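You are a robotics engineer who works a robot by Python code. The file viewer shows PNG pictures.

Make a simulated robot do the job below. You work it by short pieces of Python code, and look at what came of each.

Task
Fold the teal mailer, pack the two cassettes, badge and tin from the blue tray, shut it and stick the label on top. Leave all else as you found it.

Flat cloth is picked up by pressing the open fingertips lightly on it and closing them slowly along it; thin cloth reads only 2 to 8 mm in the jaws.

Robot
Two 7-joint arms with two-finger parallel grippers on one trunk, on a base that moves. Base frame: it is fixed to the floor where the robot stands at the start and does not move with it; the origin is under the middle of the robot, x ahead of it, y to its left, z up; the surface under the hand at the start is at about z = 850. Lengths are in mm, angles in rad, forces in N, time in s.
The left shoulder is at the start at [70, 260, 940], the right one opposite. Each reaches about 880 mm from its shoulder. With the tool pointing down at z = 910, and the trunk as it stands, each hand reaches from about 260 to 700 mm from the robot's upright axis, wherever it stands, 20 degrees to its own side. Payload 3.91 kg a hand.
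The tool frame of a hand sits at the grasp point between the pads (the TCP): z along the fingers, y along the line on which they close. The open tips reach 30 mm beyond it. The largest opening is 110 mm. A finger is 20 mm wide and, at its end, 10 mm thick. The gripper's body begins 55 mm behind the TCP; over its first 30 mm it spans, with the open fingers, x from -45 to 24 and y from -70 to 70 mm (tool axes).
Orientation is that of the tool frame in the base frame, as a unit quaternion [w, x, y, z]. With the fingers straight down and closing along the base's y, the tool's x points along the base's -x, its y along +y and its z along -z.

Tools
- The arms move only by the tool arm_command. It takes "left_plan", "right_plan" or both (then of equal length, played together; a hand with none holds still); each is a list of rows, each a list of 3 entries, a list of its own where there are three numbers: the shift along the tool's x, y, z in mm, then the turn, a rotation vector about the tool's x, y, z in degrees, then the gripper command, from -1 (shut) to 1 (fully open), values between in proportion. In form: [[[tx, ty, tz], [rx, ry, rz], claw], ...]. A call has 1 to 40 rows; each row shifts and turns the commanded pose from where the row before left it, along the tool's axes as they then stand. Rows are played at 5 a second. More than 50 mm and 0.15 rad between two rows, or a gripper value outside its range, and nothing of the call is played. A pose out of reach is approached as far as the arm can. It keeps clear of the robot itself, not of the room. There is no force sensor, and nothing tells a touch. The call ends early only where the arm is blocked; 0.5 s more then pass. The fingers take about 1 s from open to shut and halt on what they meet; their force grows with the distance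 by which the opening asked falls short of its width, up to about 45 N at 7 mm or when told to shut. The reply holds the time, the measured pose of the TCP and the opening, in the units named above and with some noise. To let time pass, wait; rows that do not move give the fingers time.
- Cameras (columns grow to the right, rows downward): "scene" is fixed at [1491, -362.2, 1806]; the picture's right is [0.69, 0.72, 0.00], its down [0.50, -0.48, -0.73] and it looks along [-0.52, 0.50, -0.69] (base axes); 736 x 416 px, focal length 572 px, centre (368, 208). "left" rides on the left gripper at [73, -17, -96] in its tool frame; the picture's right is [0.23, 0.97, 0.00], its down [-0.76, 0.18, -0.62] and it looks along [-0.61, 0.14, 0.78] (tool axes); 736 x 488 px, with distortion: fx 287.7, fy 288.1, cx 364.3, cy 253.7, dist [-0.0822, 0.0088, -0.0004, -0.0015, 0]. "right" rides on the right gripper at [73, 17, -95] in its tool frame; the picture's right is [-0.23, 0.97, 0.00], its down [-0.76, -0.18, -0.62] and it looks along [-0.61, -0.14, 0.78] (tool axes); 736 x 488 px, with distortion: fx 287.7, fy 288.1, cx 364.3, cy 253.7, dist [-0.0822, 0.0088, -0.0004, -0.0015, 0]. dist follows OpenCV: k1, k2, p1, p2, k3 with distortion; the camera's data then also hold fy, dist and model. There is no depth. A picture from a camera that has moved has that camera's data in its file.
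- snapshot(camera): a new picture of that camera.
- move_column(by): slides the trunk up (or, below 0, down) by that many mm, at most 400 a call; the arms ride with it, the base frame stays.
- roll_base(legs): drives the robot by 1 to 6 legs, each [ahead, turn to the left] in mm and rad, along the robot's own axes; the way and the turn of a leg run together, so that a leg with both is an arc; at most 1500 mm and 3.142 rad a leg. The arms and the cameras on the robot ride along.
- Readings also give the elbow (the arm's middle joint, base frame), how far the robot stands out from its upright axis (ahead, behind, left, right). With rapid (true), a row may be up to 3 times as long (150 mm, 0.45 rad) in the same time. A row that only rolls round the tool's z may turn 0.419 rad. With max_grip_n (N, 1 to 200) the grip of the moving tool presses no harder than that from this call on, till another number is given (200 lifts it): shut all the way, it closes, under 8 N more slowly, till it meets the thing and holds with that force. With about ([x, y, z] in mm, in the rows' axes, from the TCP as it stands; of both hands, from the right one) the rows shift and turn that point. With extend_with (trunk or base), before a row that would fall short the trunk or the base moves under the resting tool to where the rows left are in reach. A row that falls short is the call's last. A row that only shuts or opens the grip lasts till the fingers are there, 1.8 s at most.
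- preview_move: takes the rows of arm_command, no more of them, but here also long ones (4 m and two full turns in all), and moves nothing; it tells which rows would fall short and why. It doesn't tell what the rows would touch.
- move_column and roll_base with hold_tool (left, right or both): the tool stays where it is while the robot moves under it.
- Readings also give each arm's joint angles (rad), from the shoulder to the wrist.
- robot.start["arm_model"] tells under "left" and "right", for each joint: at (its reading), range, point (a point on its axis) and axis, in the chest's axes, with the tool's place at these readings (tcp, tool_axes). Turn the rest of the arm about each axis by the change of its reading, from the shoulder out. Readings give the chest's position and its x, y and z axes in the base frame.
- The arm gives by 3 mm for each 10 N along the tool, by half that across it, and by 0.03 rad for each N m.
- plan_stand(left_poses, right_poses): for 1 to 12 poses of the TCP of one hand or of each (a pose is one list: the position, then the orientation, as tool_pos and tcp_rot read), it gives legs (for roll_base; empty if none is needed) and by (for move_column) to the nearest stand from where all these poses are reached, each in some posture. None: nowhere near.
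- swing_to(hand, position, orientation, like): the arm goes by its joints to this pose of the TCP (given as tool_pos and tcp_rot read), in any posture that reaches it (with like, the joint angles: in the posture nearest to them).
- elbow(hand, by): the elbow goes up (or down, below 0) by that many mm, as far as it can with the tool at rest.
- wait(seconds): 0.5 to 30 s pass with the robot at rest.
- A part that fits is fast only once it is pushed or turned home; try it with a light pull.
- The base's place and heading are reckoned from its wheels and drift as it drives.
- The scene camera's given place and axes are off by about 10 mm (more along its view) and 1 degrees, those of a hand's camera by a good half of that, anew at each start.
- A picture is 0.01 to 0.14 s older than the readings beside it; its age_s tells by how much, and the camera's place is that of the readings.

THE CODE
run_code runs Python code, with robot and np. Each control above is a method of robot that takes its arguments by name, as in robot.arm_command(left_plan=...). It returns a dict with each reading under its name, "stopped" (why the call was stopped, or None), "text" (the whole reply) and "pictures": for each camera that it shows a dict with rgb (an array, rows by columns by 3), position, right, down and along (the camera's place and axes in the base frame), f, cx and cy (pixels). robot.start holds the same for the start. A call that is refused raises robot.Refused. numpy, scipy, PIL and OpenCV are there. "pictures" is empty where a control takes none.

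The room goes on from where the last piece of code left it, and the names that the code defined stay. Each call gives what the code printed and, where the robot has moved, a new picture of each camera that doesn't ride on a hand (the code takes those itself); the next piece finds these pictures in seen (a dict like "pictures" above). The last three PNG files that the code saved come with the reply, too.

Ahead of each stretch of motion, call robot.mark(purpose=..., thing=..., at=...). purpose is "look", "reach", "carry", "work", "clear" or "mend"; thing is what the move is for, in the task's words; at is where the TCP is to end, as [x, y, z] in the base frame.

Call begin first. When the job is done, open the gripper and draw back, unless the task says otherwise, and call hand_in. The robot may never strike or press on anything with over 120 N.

Request:
begin()

```text
The code runs in /workdir/runs/start0.
t: 0.0
left_tool_pos: [388.8, 499.9, 988.8]
left_tcp_rot: [0.0, -0.001, 1.0, 0.0]
left_opening: 110.1
left_joint angles: [-0.113, 2.47, 0.208, 1.756, -1.374, 0.874, 2.002]
left_elbow: [133.4, 489.5, 1235.8]
right_tool_pos: [453.0, 60.5, 1010.0]
right_tcp_rot: [0.0, 0.0, 1.0, 0.0]
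right_opening: 110.0
right_joint angles: [2.656, -0.241, -2.171, 1.342, -0.853, 1.211, -2.997]
right_elbow: [252.0, -143.7, 1252.4]
trunk travel left (down, up): [-450.0, 490.0]
robot x, y, heading: [-2.2, -0.5, -0.004]
stands out: [498.0, 284.0, 570.0, 329.0]
chest position: [-0.4, 1.1, 940.4]
chest axes: [[1.0, 0.0, -0.0001], [0.0, 1.0, -0.0003], [0.0001, 0.0003, 1.0]]
at 0 s; pictures: scene
```

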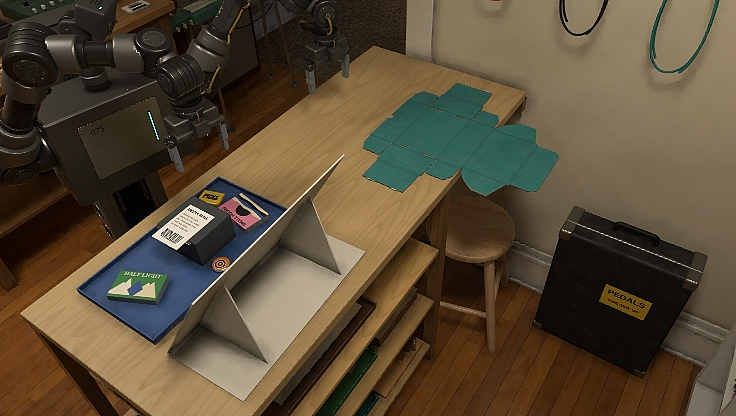

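```python
from PIL import Image
import numpy as np, cv2
print(robot.start.keys())
print(robot.start['text'])
print(robot.start['arm_model'])
def snap(c,name=None,scale=2):
    r=robot.snapshot(camera=c)
    p=r['pictures'][c]
    im=Image.fromarray(p['rgb'])
    im=im.resize((im.width*scale,im.height*scale),Image.LANCZOS)
    im.save((name or c)+'.png')
    return p
S0=snap('scene');L0=snap('left');R0=snap('right')
for p in (S0,L0,R0): print({k:v for k,v in p.items() if k!='rgb'})
```

```text
dict_keys(['stopped', 'text', 't', 'left_tool_pos', 'left_tcp_rot', 'left_opening', 'left_joint angles', 'left_elbow', 'right_tool_pos', 'right_tcp_rot', 'right_opening', 'right_joint angles', 'right_elbow', 'trunk travel left (down, up)', 'robot x, y, heading', 'stands out', 'chest position', 'chest axes', 'pictures', 'arm_model'])
t: 0.0
left_tool_pos: [388.8, 499.9, 988.8]
left_tcp_rot: [0.0, -0.001, 1.0, 0.0]
left_opening: 110.1
left_joint angles: [-0.113, 2.47, 0.208, 1.756, -1.374, 0.874, 2.002]
left_elbow: [133.4, 489.5, 1235.8]
right_tool_pos: [453.0, 60.5, 1010.0]
right_tcp_rot: [0.0, 0.0, 1.0, 0.0]
right_opening: 110.0
right_joint angles: [2.656, -0.241, -2.171, 1.342, -0.853, 1.211, -2.997]
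right_elbow: [252.0, -143.7, 1252.4]
trunk travel left (down, up): [-450.0, 490.0]
robot x, y, heading: [-2.2, -0.5, -0.004]
stands out: [498.0, 284.0, 570.0, 329.0]
chest position: [-0.4, 1.1, 940.4]
chest axes: [[1.0, 0.0, -0.0001], [0.0, 1.0, -0.0003], [0.0001, 0.0003, 1.0]]
{'left': {'at': [-0.1138, 2.46964, 0.20822, 1.7551, -1.37323, 0.87476, 2.00207], 'range': [[-1.15192, 2.96706], [-0.40143, 2.56563], [-2.56563, 2.56563], [0.03491, 2.51327], [-1.46608, 1.46608], [-2.00713, 2.00713], [-3.00197, 3.00197]], 'point': [[69.9, 187.6, 0.1], [69.9, 259.9, 0.1], [80.0, 330.6, 88.4], [134.1, 490.4, 295.0], [363.7, 445.1, 289.6], [388.6, 499.1, 239.9], [388.6, 499.1, 184.9]], 'axis': [[0.0, -1.0, -0.0003], [0.9936, 0.0, -0.1134], [-0.0887, -0.6224, -0.7777], [0.1364, 0.7658, -0.6284], [-0.268, -0.5822, -0.7676], [-0.9084, 0.4182, 0.0], [-0.0002, -0.0003, 1.0]], 'slides': [False, False, False, False, False, False, False], 'tcp': [388.6, 499.2, 49.9], 'tool_axes': [[-1.0, 0.0001, -0.0002], [0.0001, 1.0, 0.0003], [0.0002, 0.0003, -1.0]]}, 'right': {'at': [2.65691, -0.24103, -2.17136, 1.34181, -0.85382, 1.21143, -2.99743], 'range': [[-1.15192, 2.96706], [-0.40143, 2.56563], [-2.56563, 2.56563], [0.03491, 2.51327], [-1.46608, 1.46608], [-2.00713, 2.00713], [-3.00197, 3.00197]], 'point': [[69.9, -188.0, 0.0], [69.9, -260.4, 0.0], [121.2, -233.3, 97.6], [253.7, -145.3, 311.6], [380.6, 49.9, 287.1], [452.5, 60.4, 259.8], [452.5, 60.4, 204.8]], 'axis': [[0.0, -1.0, -0.0003], [0.8849, 0.0001, -0.4659], [0.4524, 0.2384, 0.8593], [-0.7929, 0.5487, 0.2652], [0.3479, 0.0503, 0.9362], [-0.1439, 0.9896, 0.0003], [0.0001, 0.0003, -1.0]], 'slides': [False, False, False, False, False, False, False], 'tcp': [452.5, 60.4, 69.8], 'tool_axes': [[-1.0, -0.0002, -0.0001], [-0.0002, 1.0, 0.0003], [0.0001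, 0.0003, -1.0]]}}
{'position': array([1491. , -362.2, 1806. ]), 'right': array([0.6918, 0.722 , 0.    ]), 'down': array([ 0.4972, -0.4764, -0.7252]), 'along': array([-0.5236,  0.5017, -0.6886]), 'f': 571.5, 'cx': 368.0, 'cy': 208.0, 'age_s': 0.024}
{'position': array([ 316.5,  483.4, 1085.9]), 'right': array([-2.272e-01,  9.739e-01, -2.000e-04]), 'down': array([0.7615, 0.1778, 0.6234]), 'along': array([ 0.6071,  0.1415, -0.7819]), 'f': 287.7, 'cx': 364.3, 'cy': 253.7, 'fy': 288.1, 'dist': array([-0.0822,  0.0088, -0.0004, -0.0015,  0.    ]), 'model': 'radial', 'age_s': 0.029}
{'position': array([ 379.7,   77.1, 1105. ]), 'right': array([ 2.262e-01,  9.741e-01, -6.000e-04]), 'down': array([ 0.762 , -0.1766,  0.6231]), 'along': array([ 0.6069, -0.1413, -0.7821]), 'f': 287.7, 'cx': 364.3, 'cy': 253.7, 'fy': 288.1, 'dist': array([-0.0822,  0.0088, -0.0004, -0.0015,  0.    ]), 'model': 'radial', 'age_s': 0.053}
at 0 s; pictures: scene.png, left.png, right.png
```

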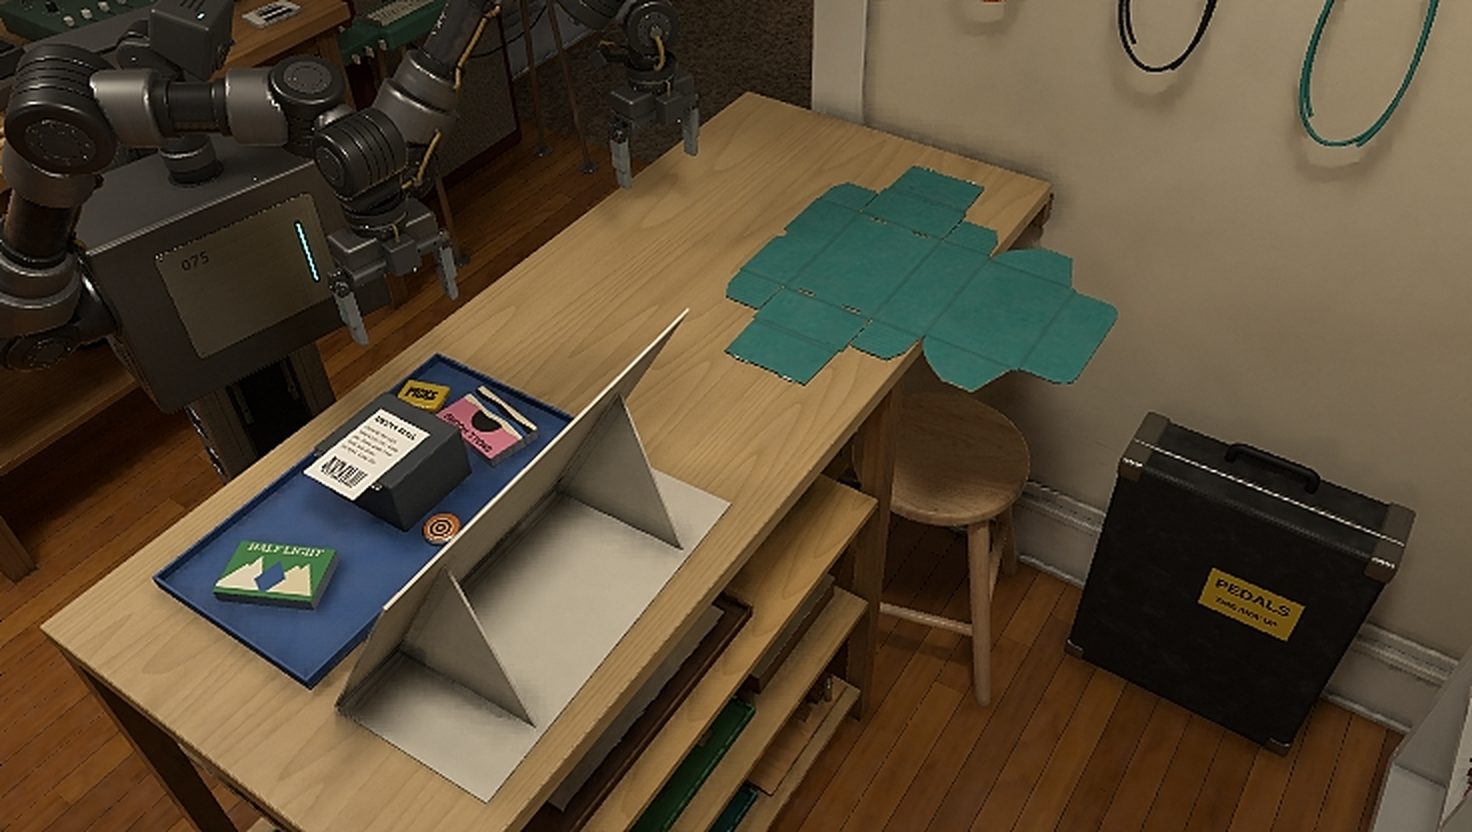

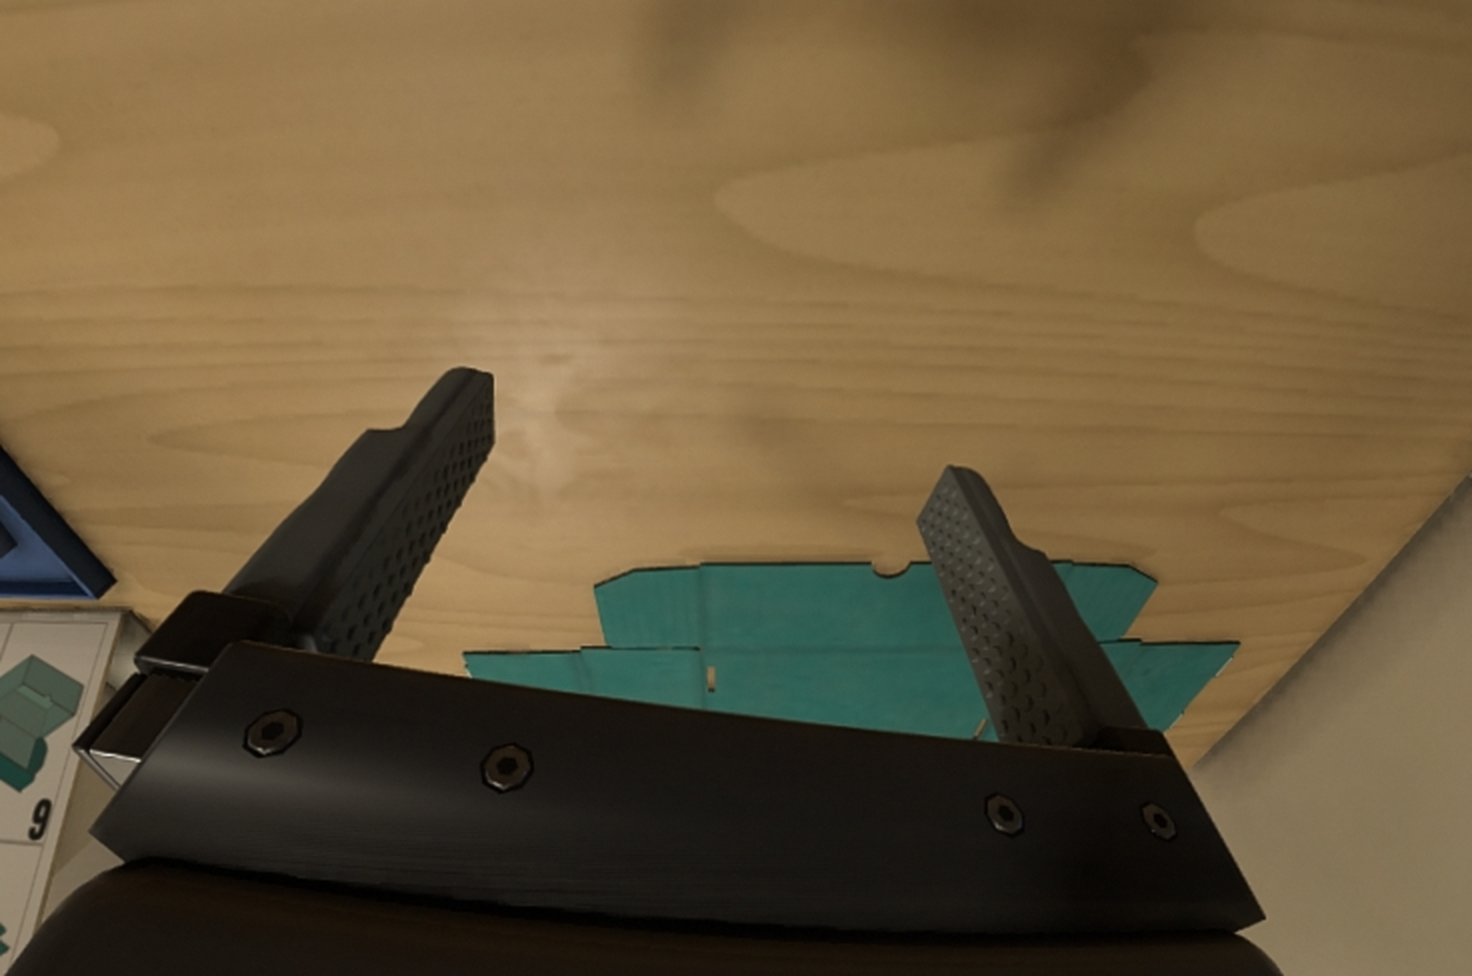

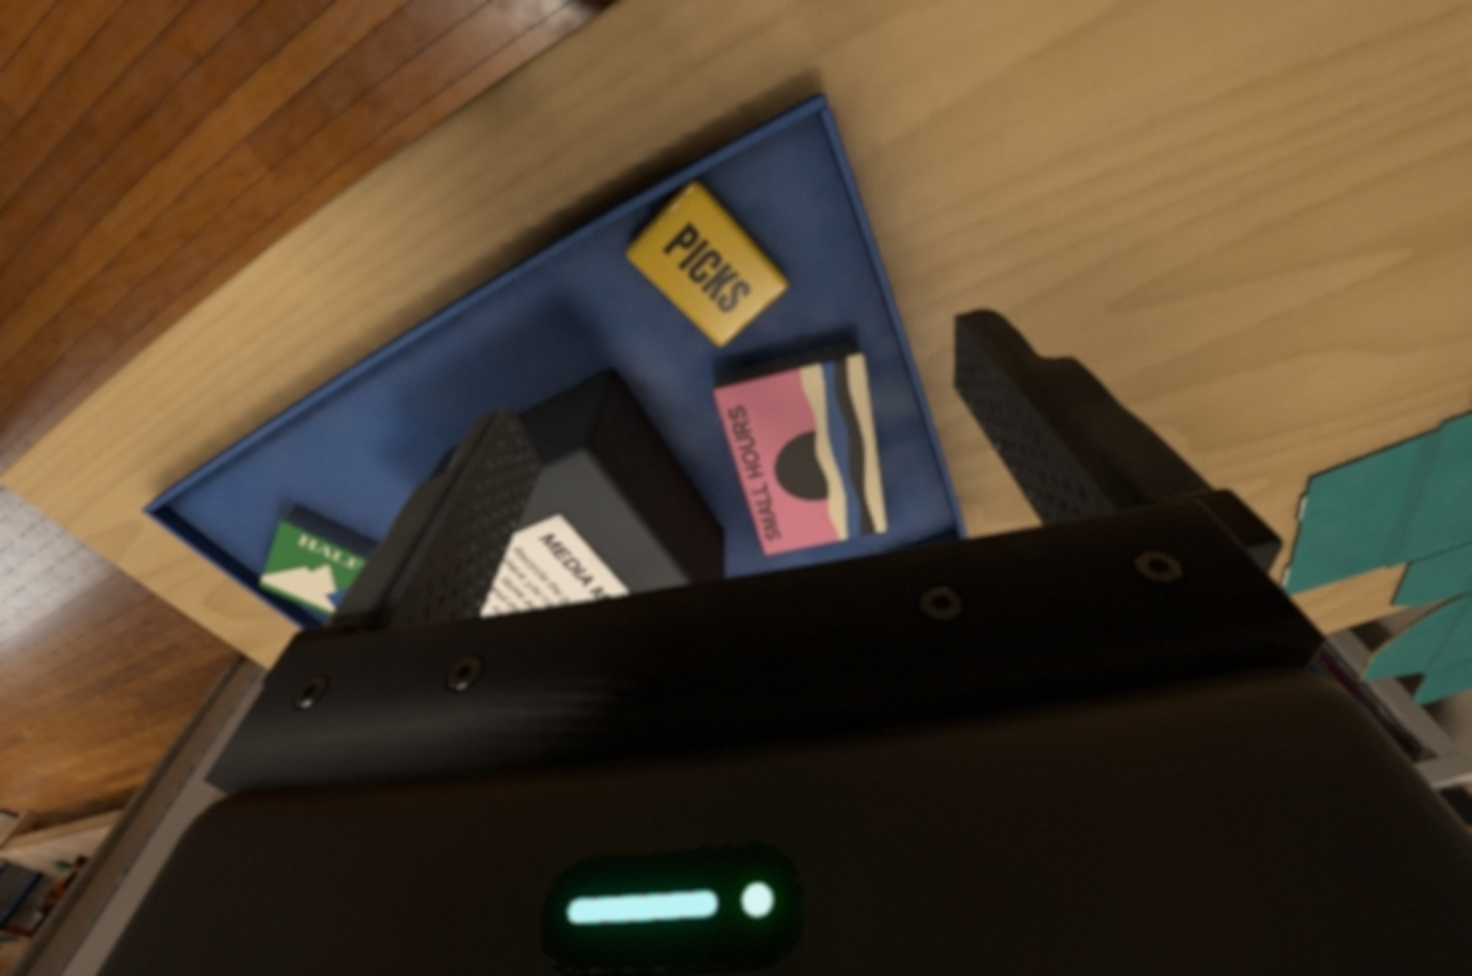

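```python
from PIL import ImageDraw
def proj(p,P):
    P=np.atleast_2d(np.array(P,float))
    d=P-p['position']
    x=d@p['right'];y=d@p['down'];z=d@p['along']
    z=np.where(z<1e-3,1e-3,z)
    x=x/z;y=y/z
    if 'dist' in p:
        k1,k2,p1,p2,k3=p['dist'];r2=x*x+y*y
        r2c=np.minimum(r2,4.0)
        f=1+k1*r2c+k2*r2c*r2c+k3*r2c**3
        x,y=x*f+2*p1*x*y+p2*(r2+2*x*x), y*f+p1*(r2+2*y*y)+2*p2*x*y
    return np.stack([p['f']*x+p['cx'],p.get('fy',p['f'])*y+p['cy']],-1)
def ray(p,u,v):
    if 'dist' in p:
        K=np.array([[p['f'],0,p['cx']],[0,p.get('fy',p['f']),p['cy']],[0,0,1]])
        x,y=cv2.undistortPointsIter(np.array([[[u,v]]],float),K,np.array(p['dist']),None,None,(3,100,1e-9))[0,0]
    else: x,y=(u-p['cx'])/p['f'],(v-p['cy'])/p['f']
    d=x*p['right']+y*p['down']+p['along'];return d/np.linalg.norm(d)
def hit(p,u,v,z):
    d=ray(p,u,v);return p['position']+d*(z-p['position'][2])/d[2]
def tri(obs):
    A=np.zeros((3,3));b=np.zeros(3)
    for p,u,v in obs:
        d=ray(p,u,v);M=np.eye(3)-np.outer(d,d);A+=M;b+=M@p['position']
    X=np.linalg.solve(A,b)
    return X,[np.round(proj(p,X)[0]-[u,v],1) for p,u,v in obs]
def topview(p,z,xr,yr,s=2,name='top.png',grid=50):
    # picture: up = +x, left = +y
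    xs=np.arange(xr[1],xr[0],-1/s);ys=np.arange(yr[1],yr[0],-1/s)
    X,Y=np.meshgrid(xs,ys,indexing='ij')
    uv=proj(p,np.stack([X.ravel(),Y.ravel(),np.full(X.size,z)],-1)).reshape(*X.shape,2).astype('float32')
    im=cv2.remap(p['rgb'],uv[...,0],uv[...,1],cv2.INTER_CUBIC)
    I=Image.fromarray(im);D=ImageDraw.Draw(I,'RGBA')
    if grid:
      for x in range(int(np.ceil(xr[0]/grid))*grid,int(xr[1]),grid):
        D.line([(0,(xr[1]-x)*s),(I.width,(xr[1]-x)*s)],fill=(255,255,255,50));D.text((2,(xr[1]-x)*s),str(x),fill=(255,255,0))
      for y in range(int(np.ceil(yr[0]/grid))*grid,int(yr[1]),grid):
        D.line([((yr[1]-y)*s,0),((yr[1]-y)*s,I.height)],fill=(255,255,255,50));D.text(((yr[1]-y)*s+2,2),str(y),fill=(255,255,0))
    I.save(name);return im
def crop(p,box,scale,name):
    Image.fromarray(p['rgb']).crop(box).resize(((box[2]-box[0])*scale,(box[3]-box[1])*scale),Image.BICUBIC).save(name)
def avgsnap(c,n=6):
    ps=[robot.snapshot(camera=c)['pictures'][c] for i in range(n)]
    p=dict(ps[-1]);p['rgb']=np.mean([q['rgb'].astype(float) for q in ps],0).round().astype('uint8');
    for k in ('position','right','down','along'): p[k]=np.mean([q[k] for q in ps],0)
    return p
S0=avgsnap('scene')
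topview(S0,850,(200,1150),(-500,1000),1,'top.png',100)
topview(S0,850,(480,1100),(250,900),2,'top2.png',50)
crop(S0,(350,70,570,210),6,'crop.png')
```

```text
at 0 s; pictures: top.png, top2.png, crop.png
```

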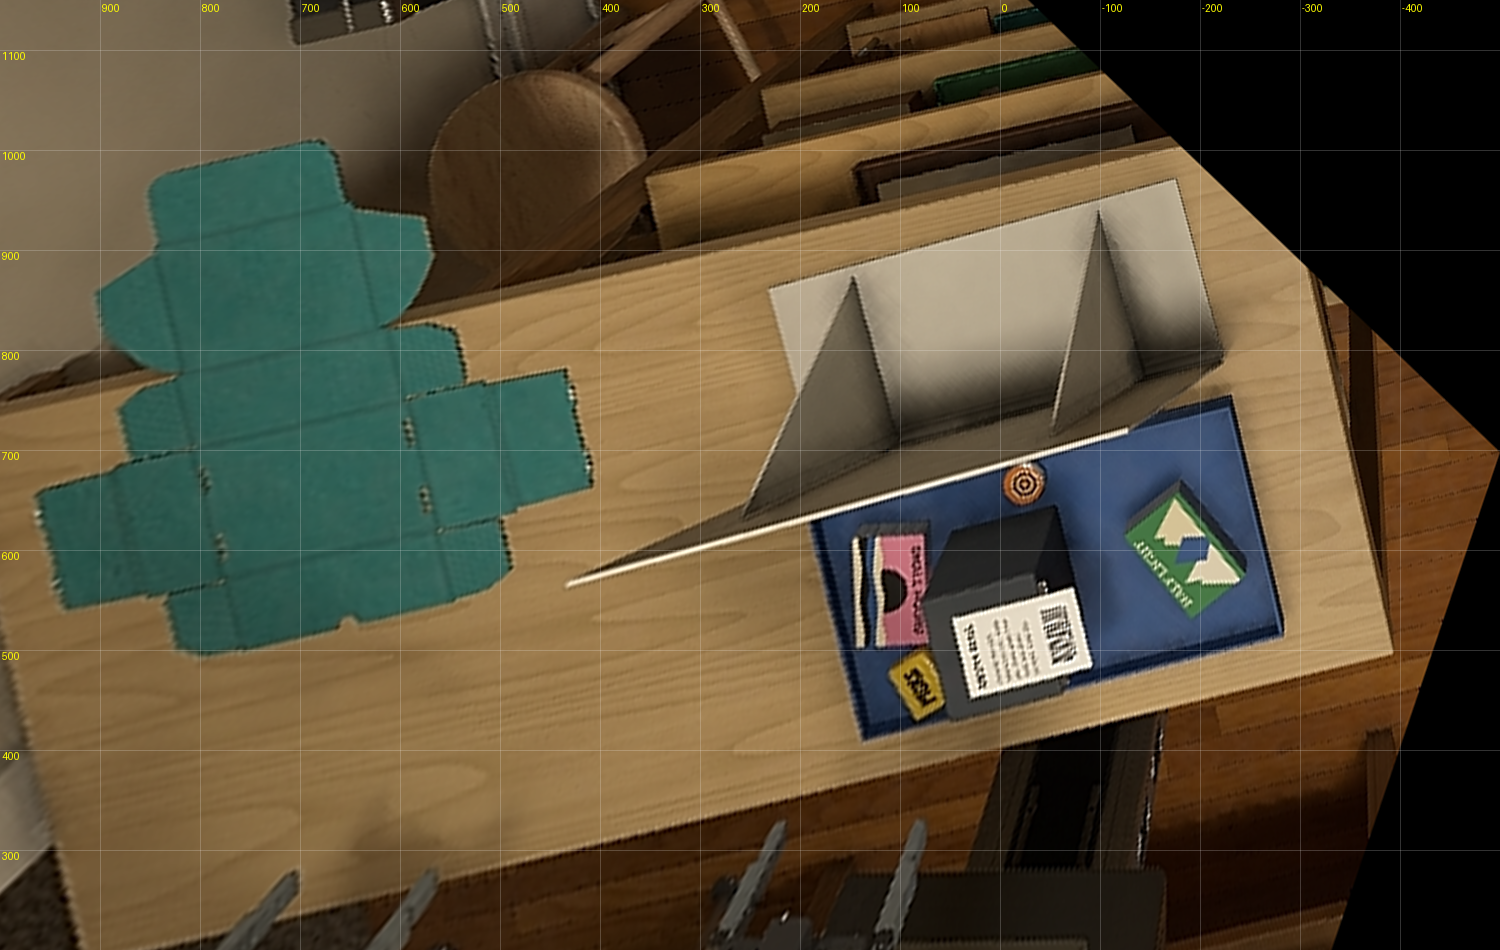

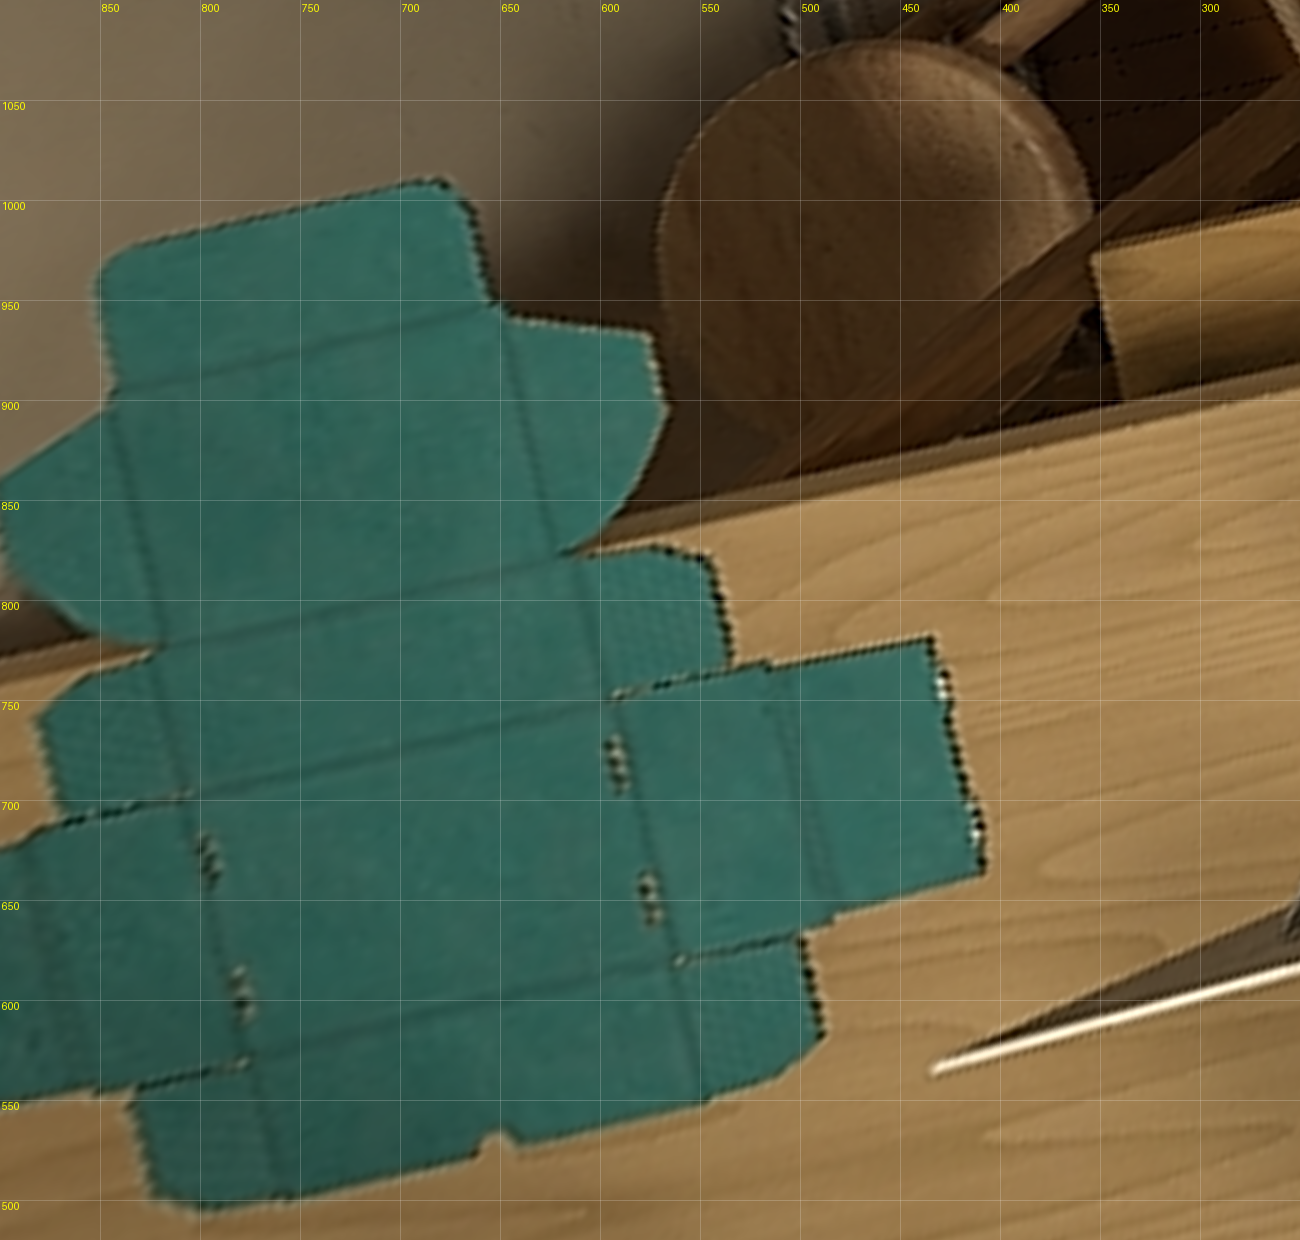

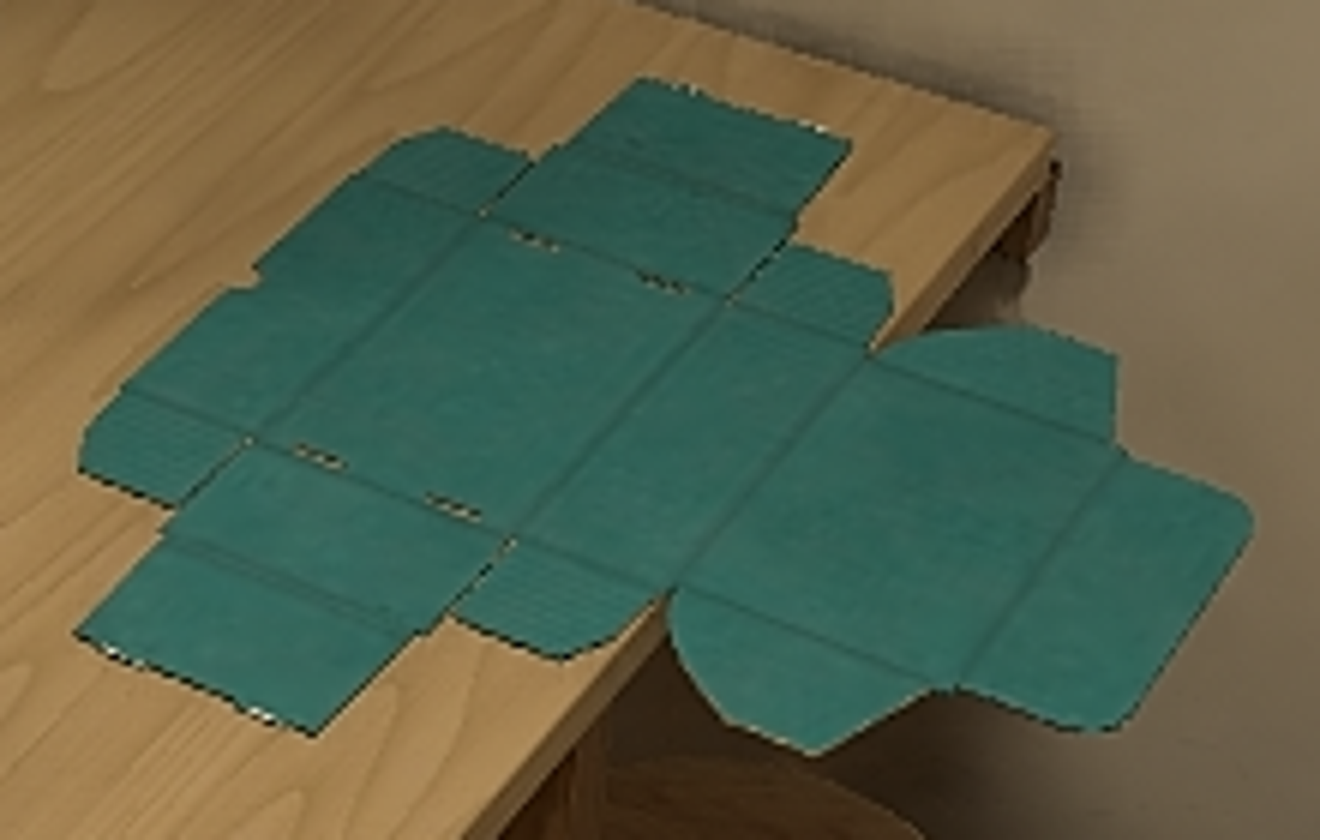

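```python
L0=avgsnap('left',8);R0=avgsnap('right',8)
crop(L0,(220,255,430,365),7,'c1.png')
crop(L0,(430,255,640,385),7,'c2.png')
topview(L0,850,(420,750),(350,1000),2,'top2.png',50)
```

```text
at 0 s; pictures: c1.png, c2.png, top2.png
```

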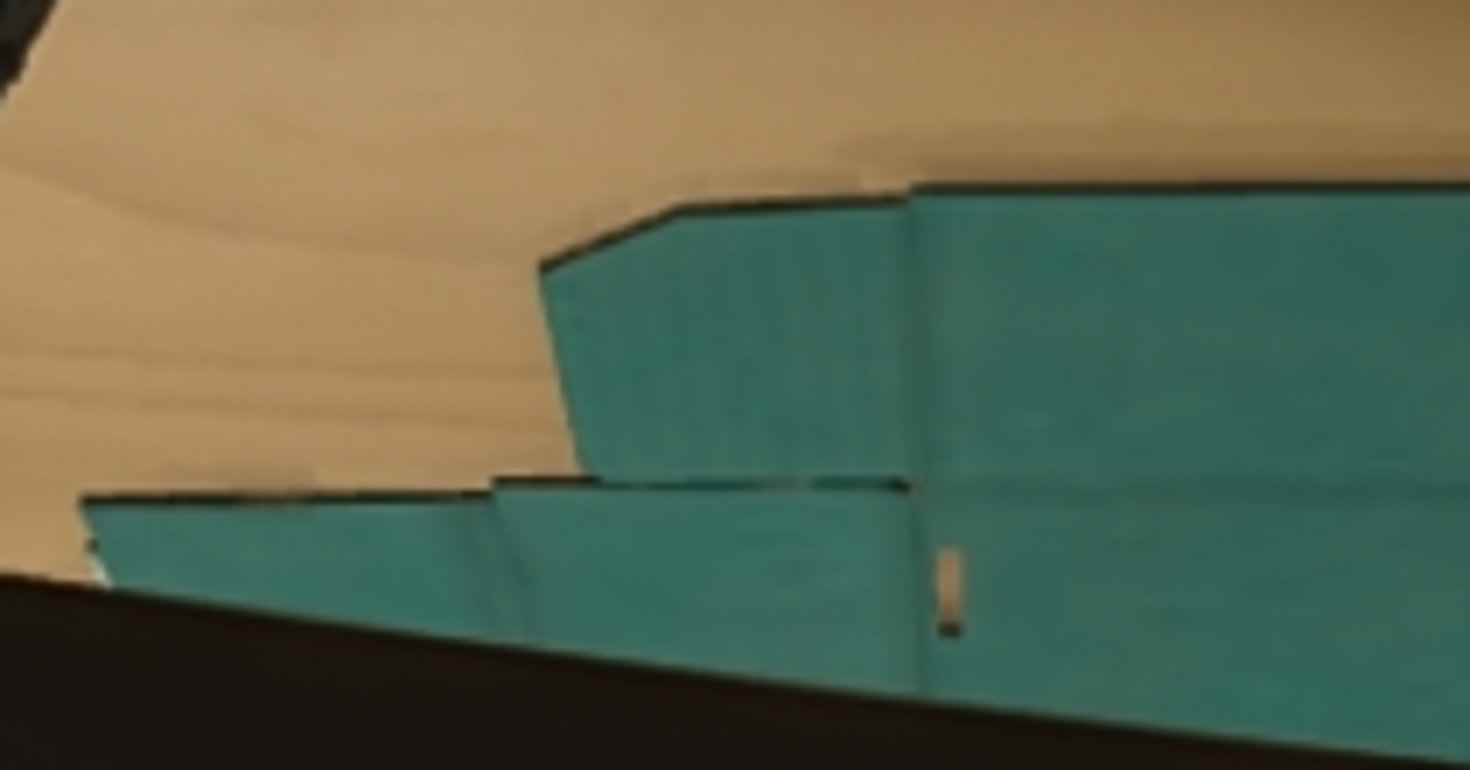

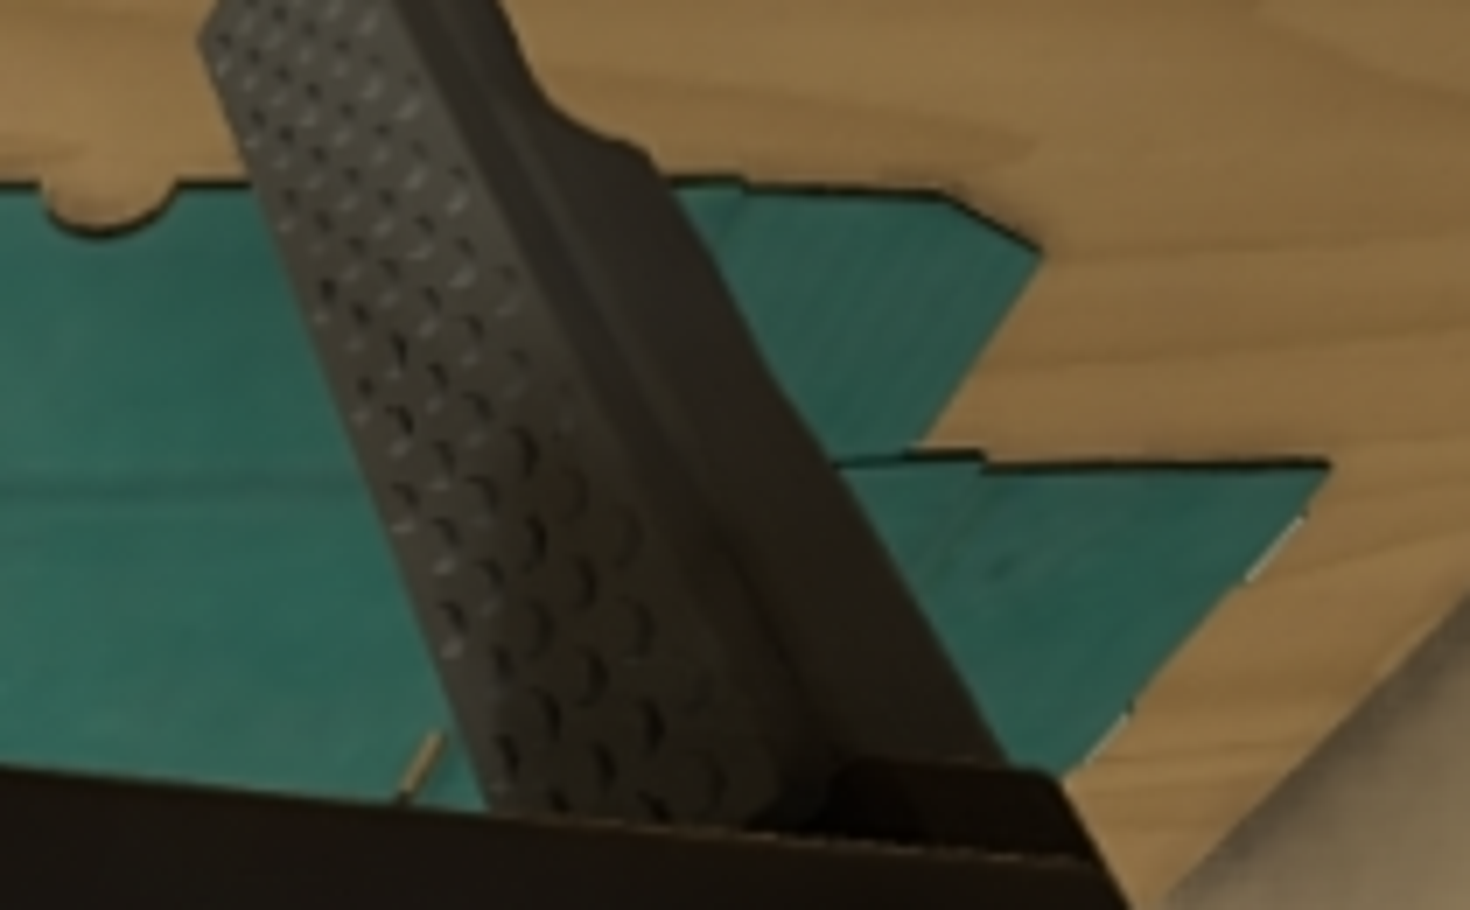

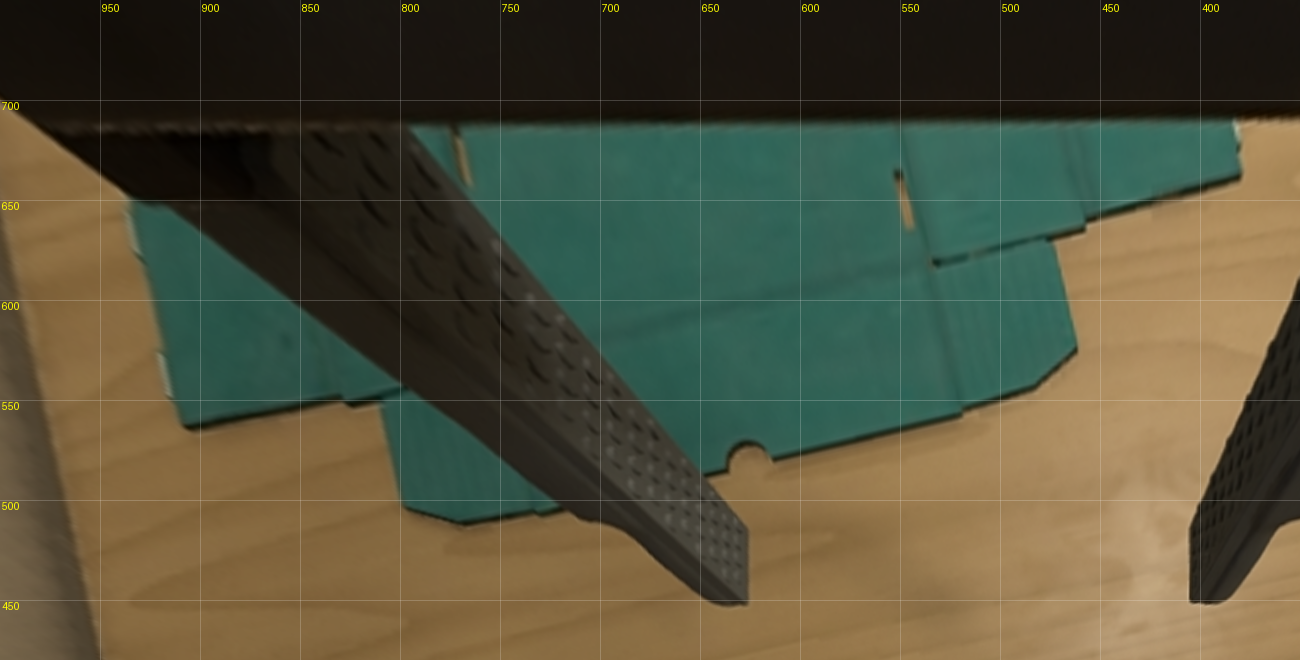

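```python
import time
def cropg(p,box,scale,name,step=10,gain=1.0,pts=None):
    im=np.clip(p['rgb'].astype(float)*gain,0,255).astype('uint8')
    I=Image.fromarray(im).crop(box).resize(((box[2]-box[0])*scale,(box[3]-box[1])*scale),Image.BICUBIC)
    D=ImageDraw.Draw(I,'RGBA')
    if step:
      for x in range(int(np.ceil(box[0]/step))*step,box[2],step):
        X=(x-box[0]+.5)*scale;D.line([(X,0),(X,8)],fill=(255,255,0));D.text((X+1,8),str(x),fill=(255,255,0))
      for y in range(int(np.ceil(box[1]/step))*step,box[3],step):
        Y=(y-box[1]+.5)*scale;D.line([(0,Y),(8,Y)],fill=(255,255,0));D.text((9,Y-5),str(y),fill=(255,255,0))
    if pts is not None:
      for u,v in pts:
        X=(u-box[0]+.5)*scale;Y=(v-box[1]+.5)*scale;D.ellipse([X-2,Y-2,X+2,Y+2],fill=(255,0,0))
    I.save(name)
cropg(S0,(0,0,450,300),3,'c1.png',25,2.0)
cropg(S0,(150,20,370,190),6,'c2.png',10,1.6)
th=np.radians(13.2);nn=np.array([np.cos(th),np.sin(th),0]);tt=np.array([-np.sin(th),np.cos(th),0])
for nm,u,v,z in [('legA',271,77,0),('legB',294,85,0),('carpet',240,50,0),('carpet2',310,105,0),('desk',258,68,0),('desk2',200,110,0),('deskleg',8,287,0),('casing',406,55,850),('casing2',432,63,850),('tblcorner',375,46,850),('tblcorner2',525,92,850),('leg',432,355,0)]:
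    P=hit(S0,u,v,z);print(nm,P.round(),round(P@nn),round(P@tt))
```

```text
legA [-1119.  1326.     0.] -787 1547
legB [-951. 1370.    0.] -613 1551
carpet [-1528.  1383.     0.] -1172 1696
carpet2 [-721. 1303.    0.] -405 1433
desk [-1261.  1332.     0.] -923 1585
desk2 [-1109.   826.     0.] -891 1057
deskleg [-548. -406.    0.] -626 -270
casing [310. 947. 850.] 518 851
casing2 [407. 970. 850.] 618 852
tblcorner [193. 916. 850.] 397 847
tblcorner2 [ 724. 1045.  850.] 943 852
leg [834. 587.   0.] 946 381
at 0 s; pictures: c1.png, c2.png
```

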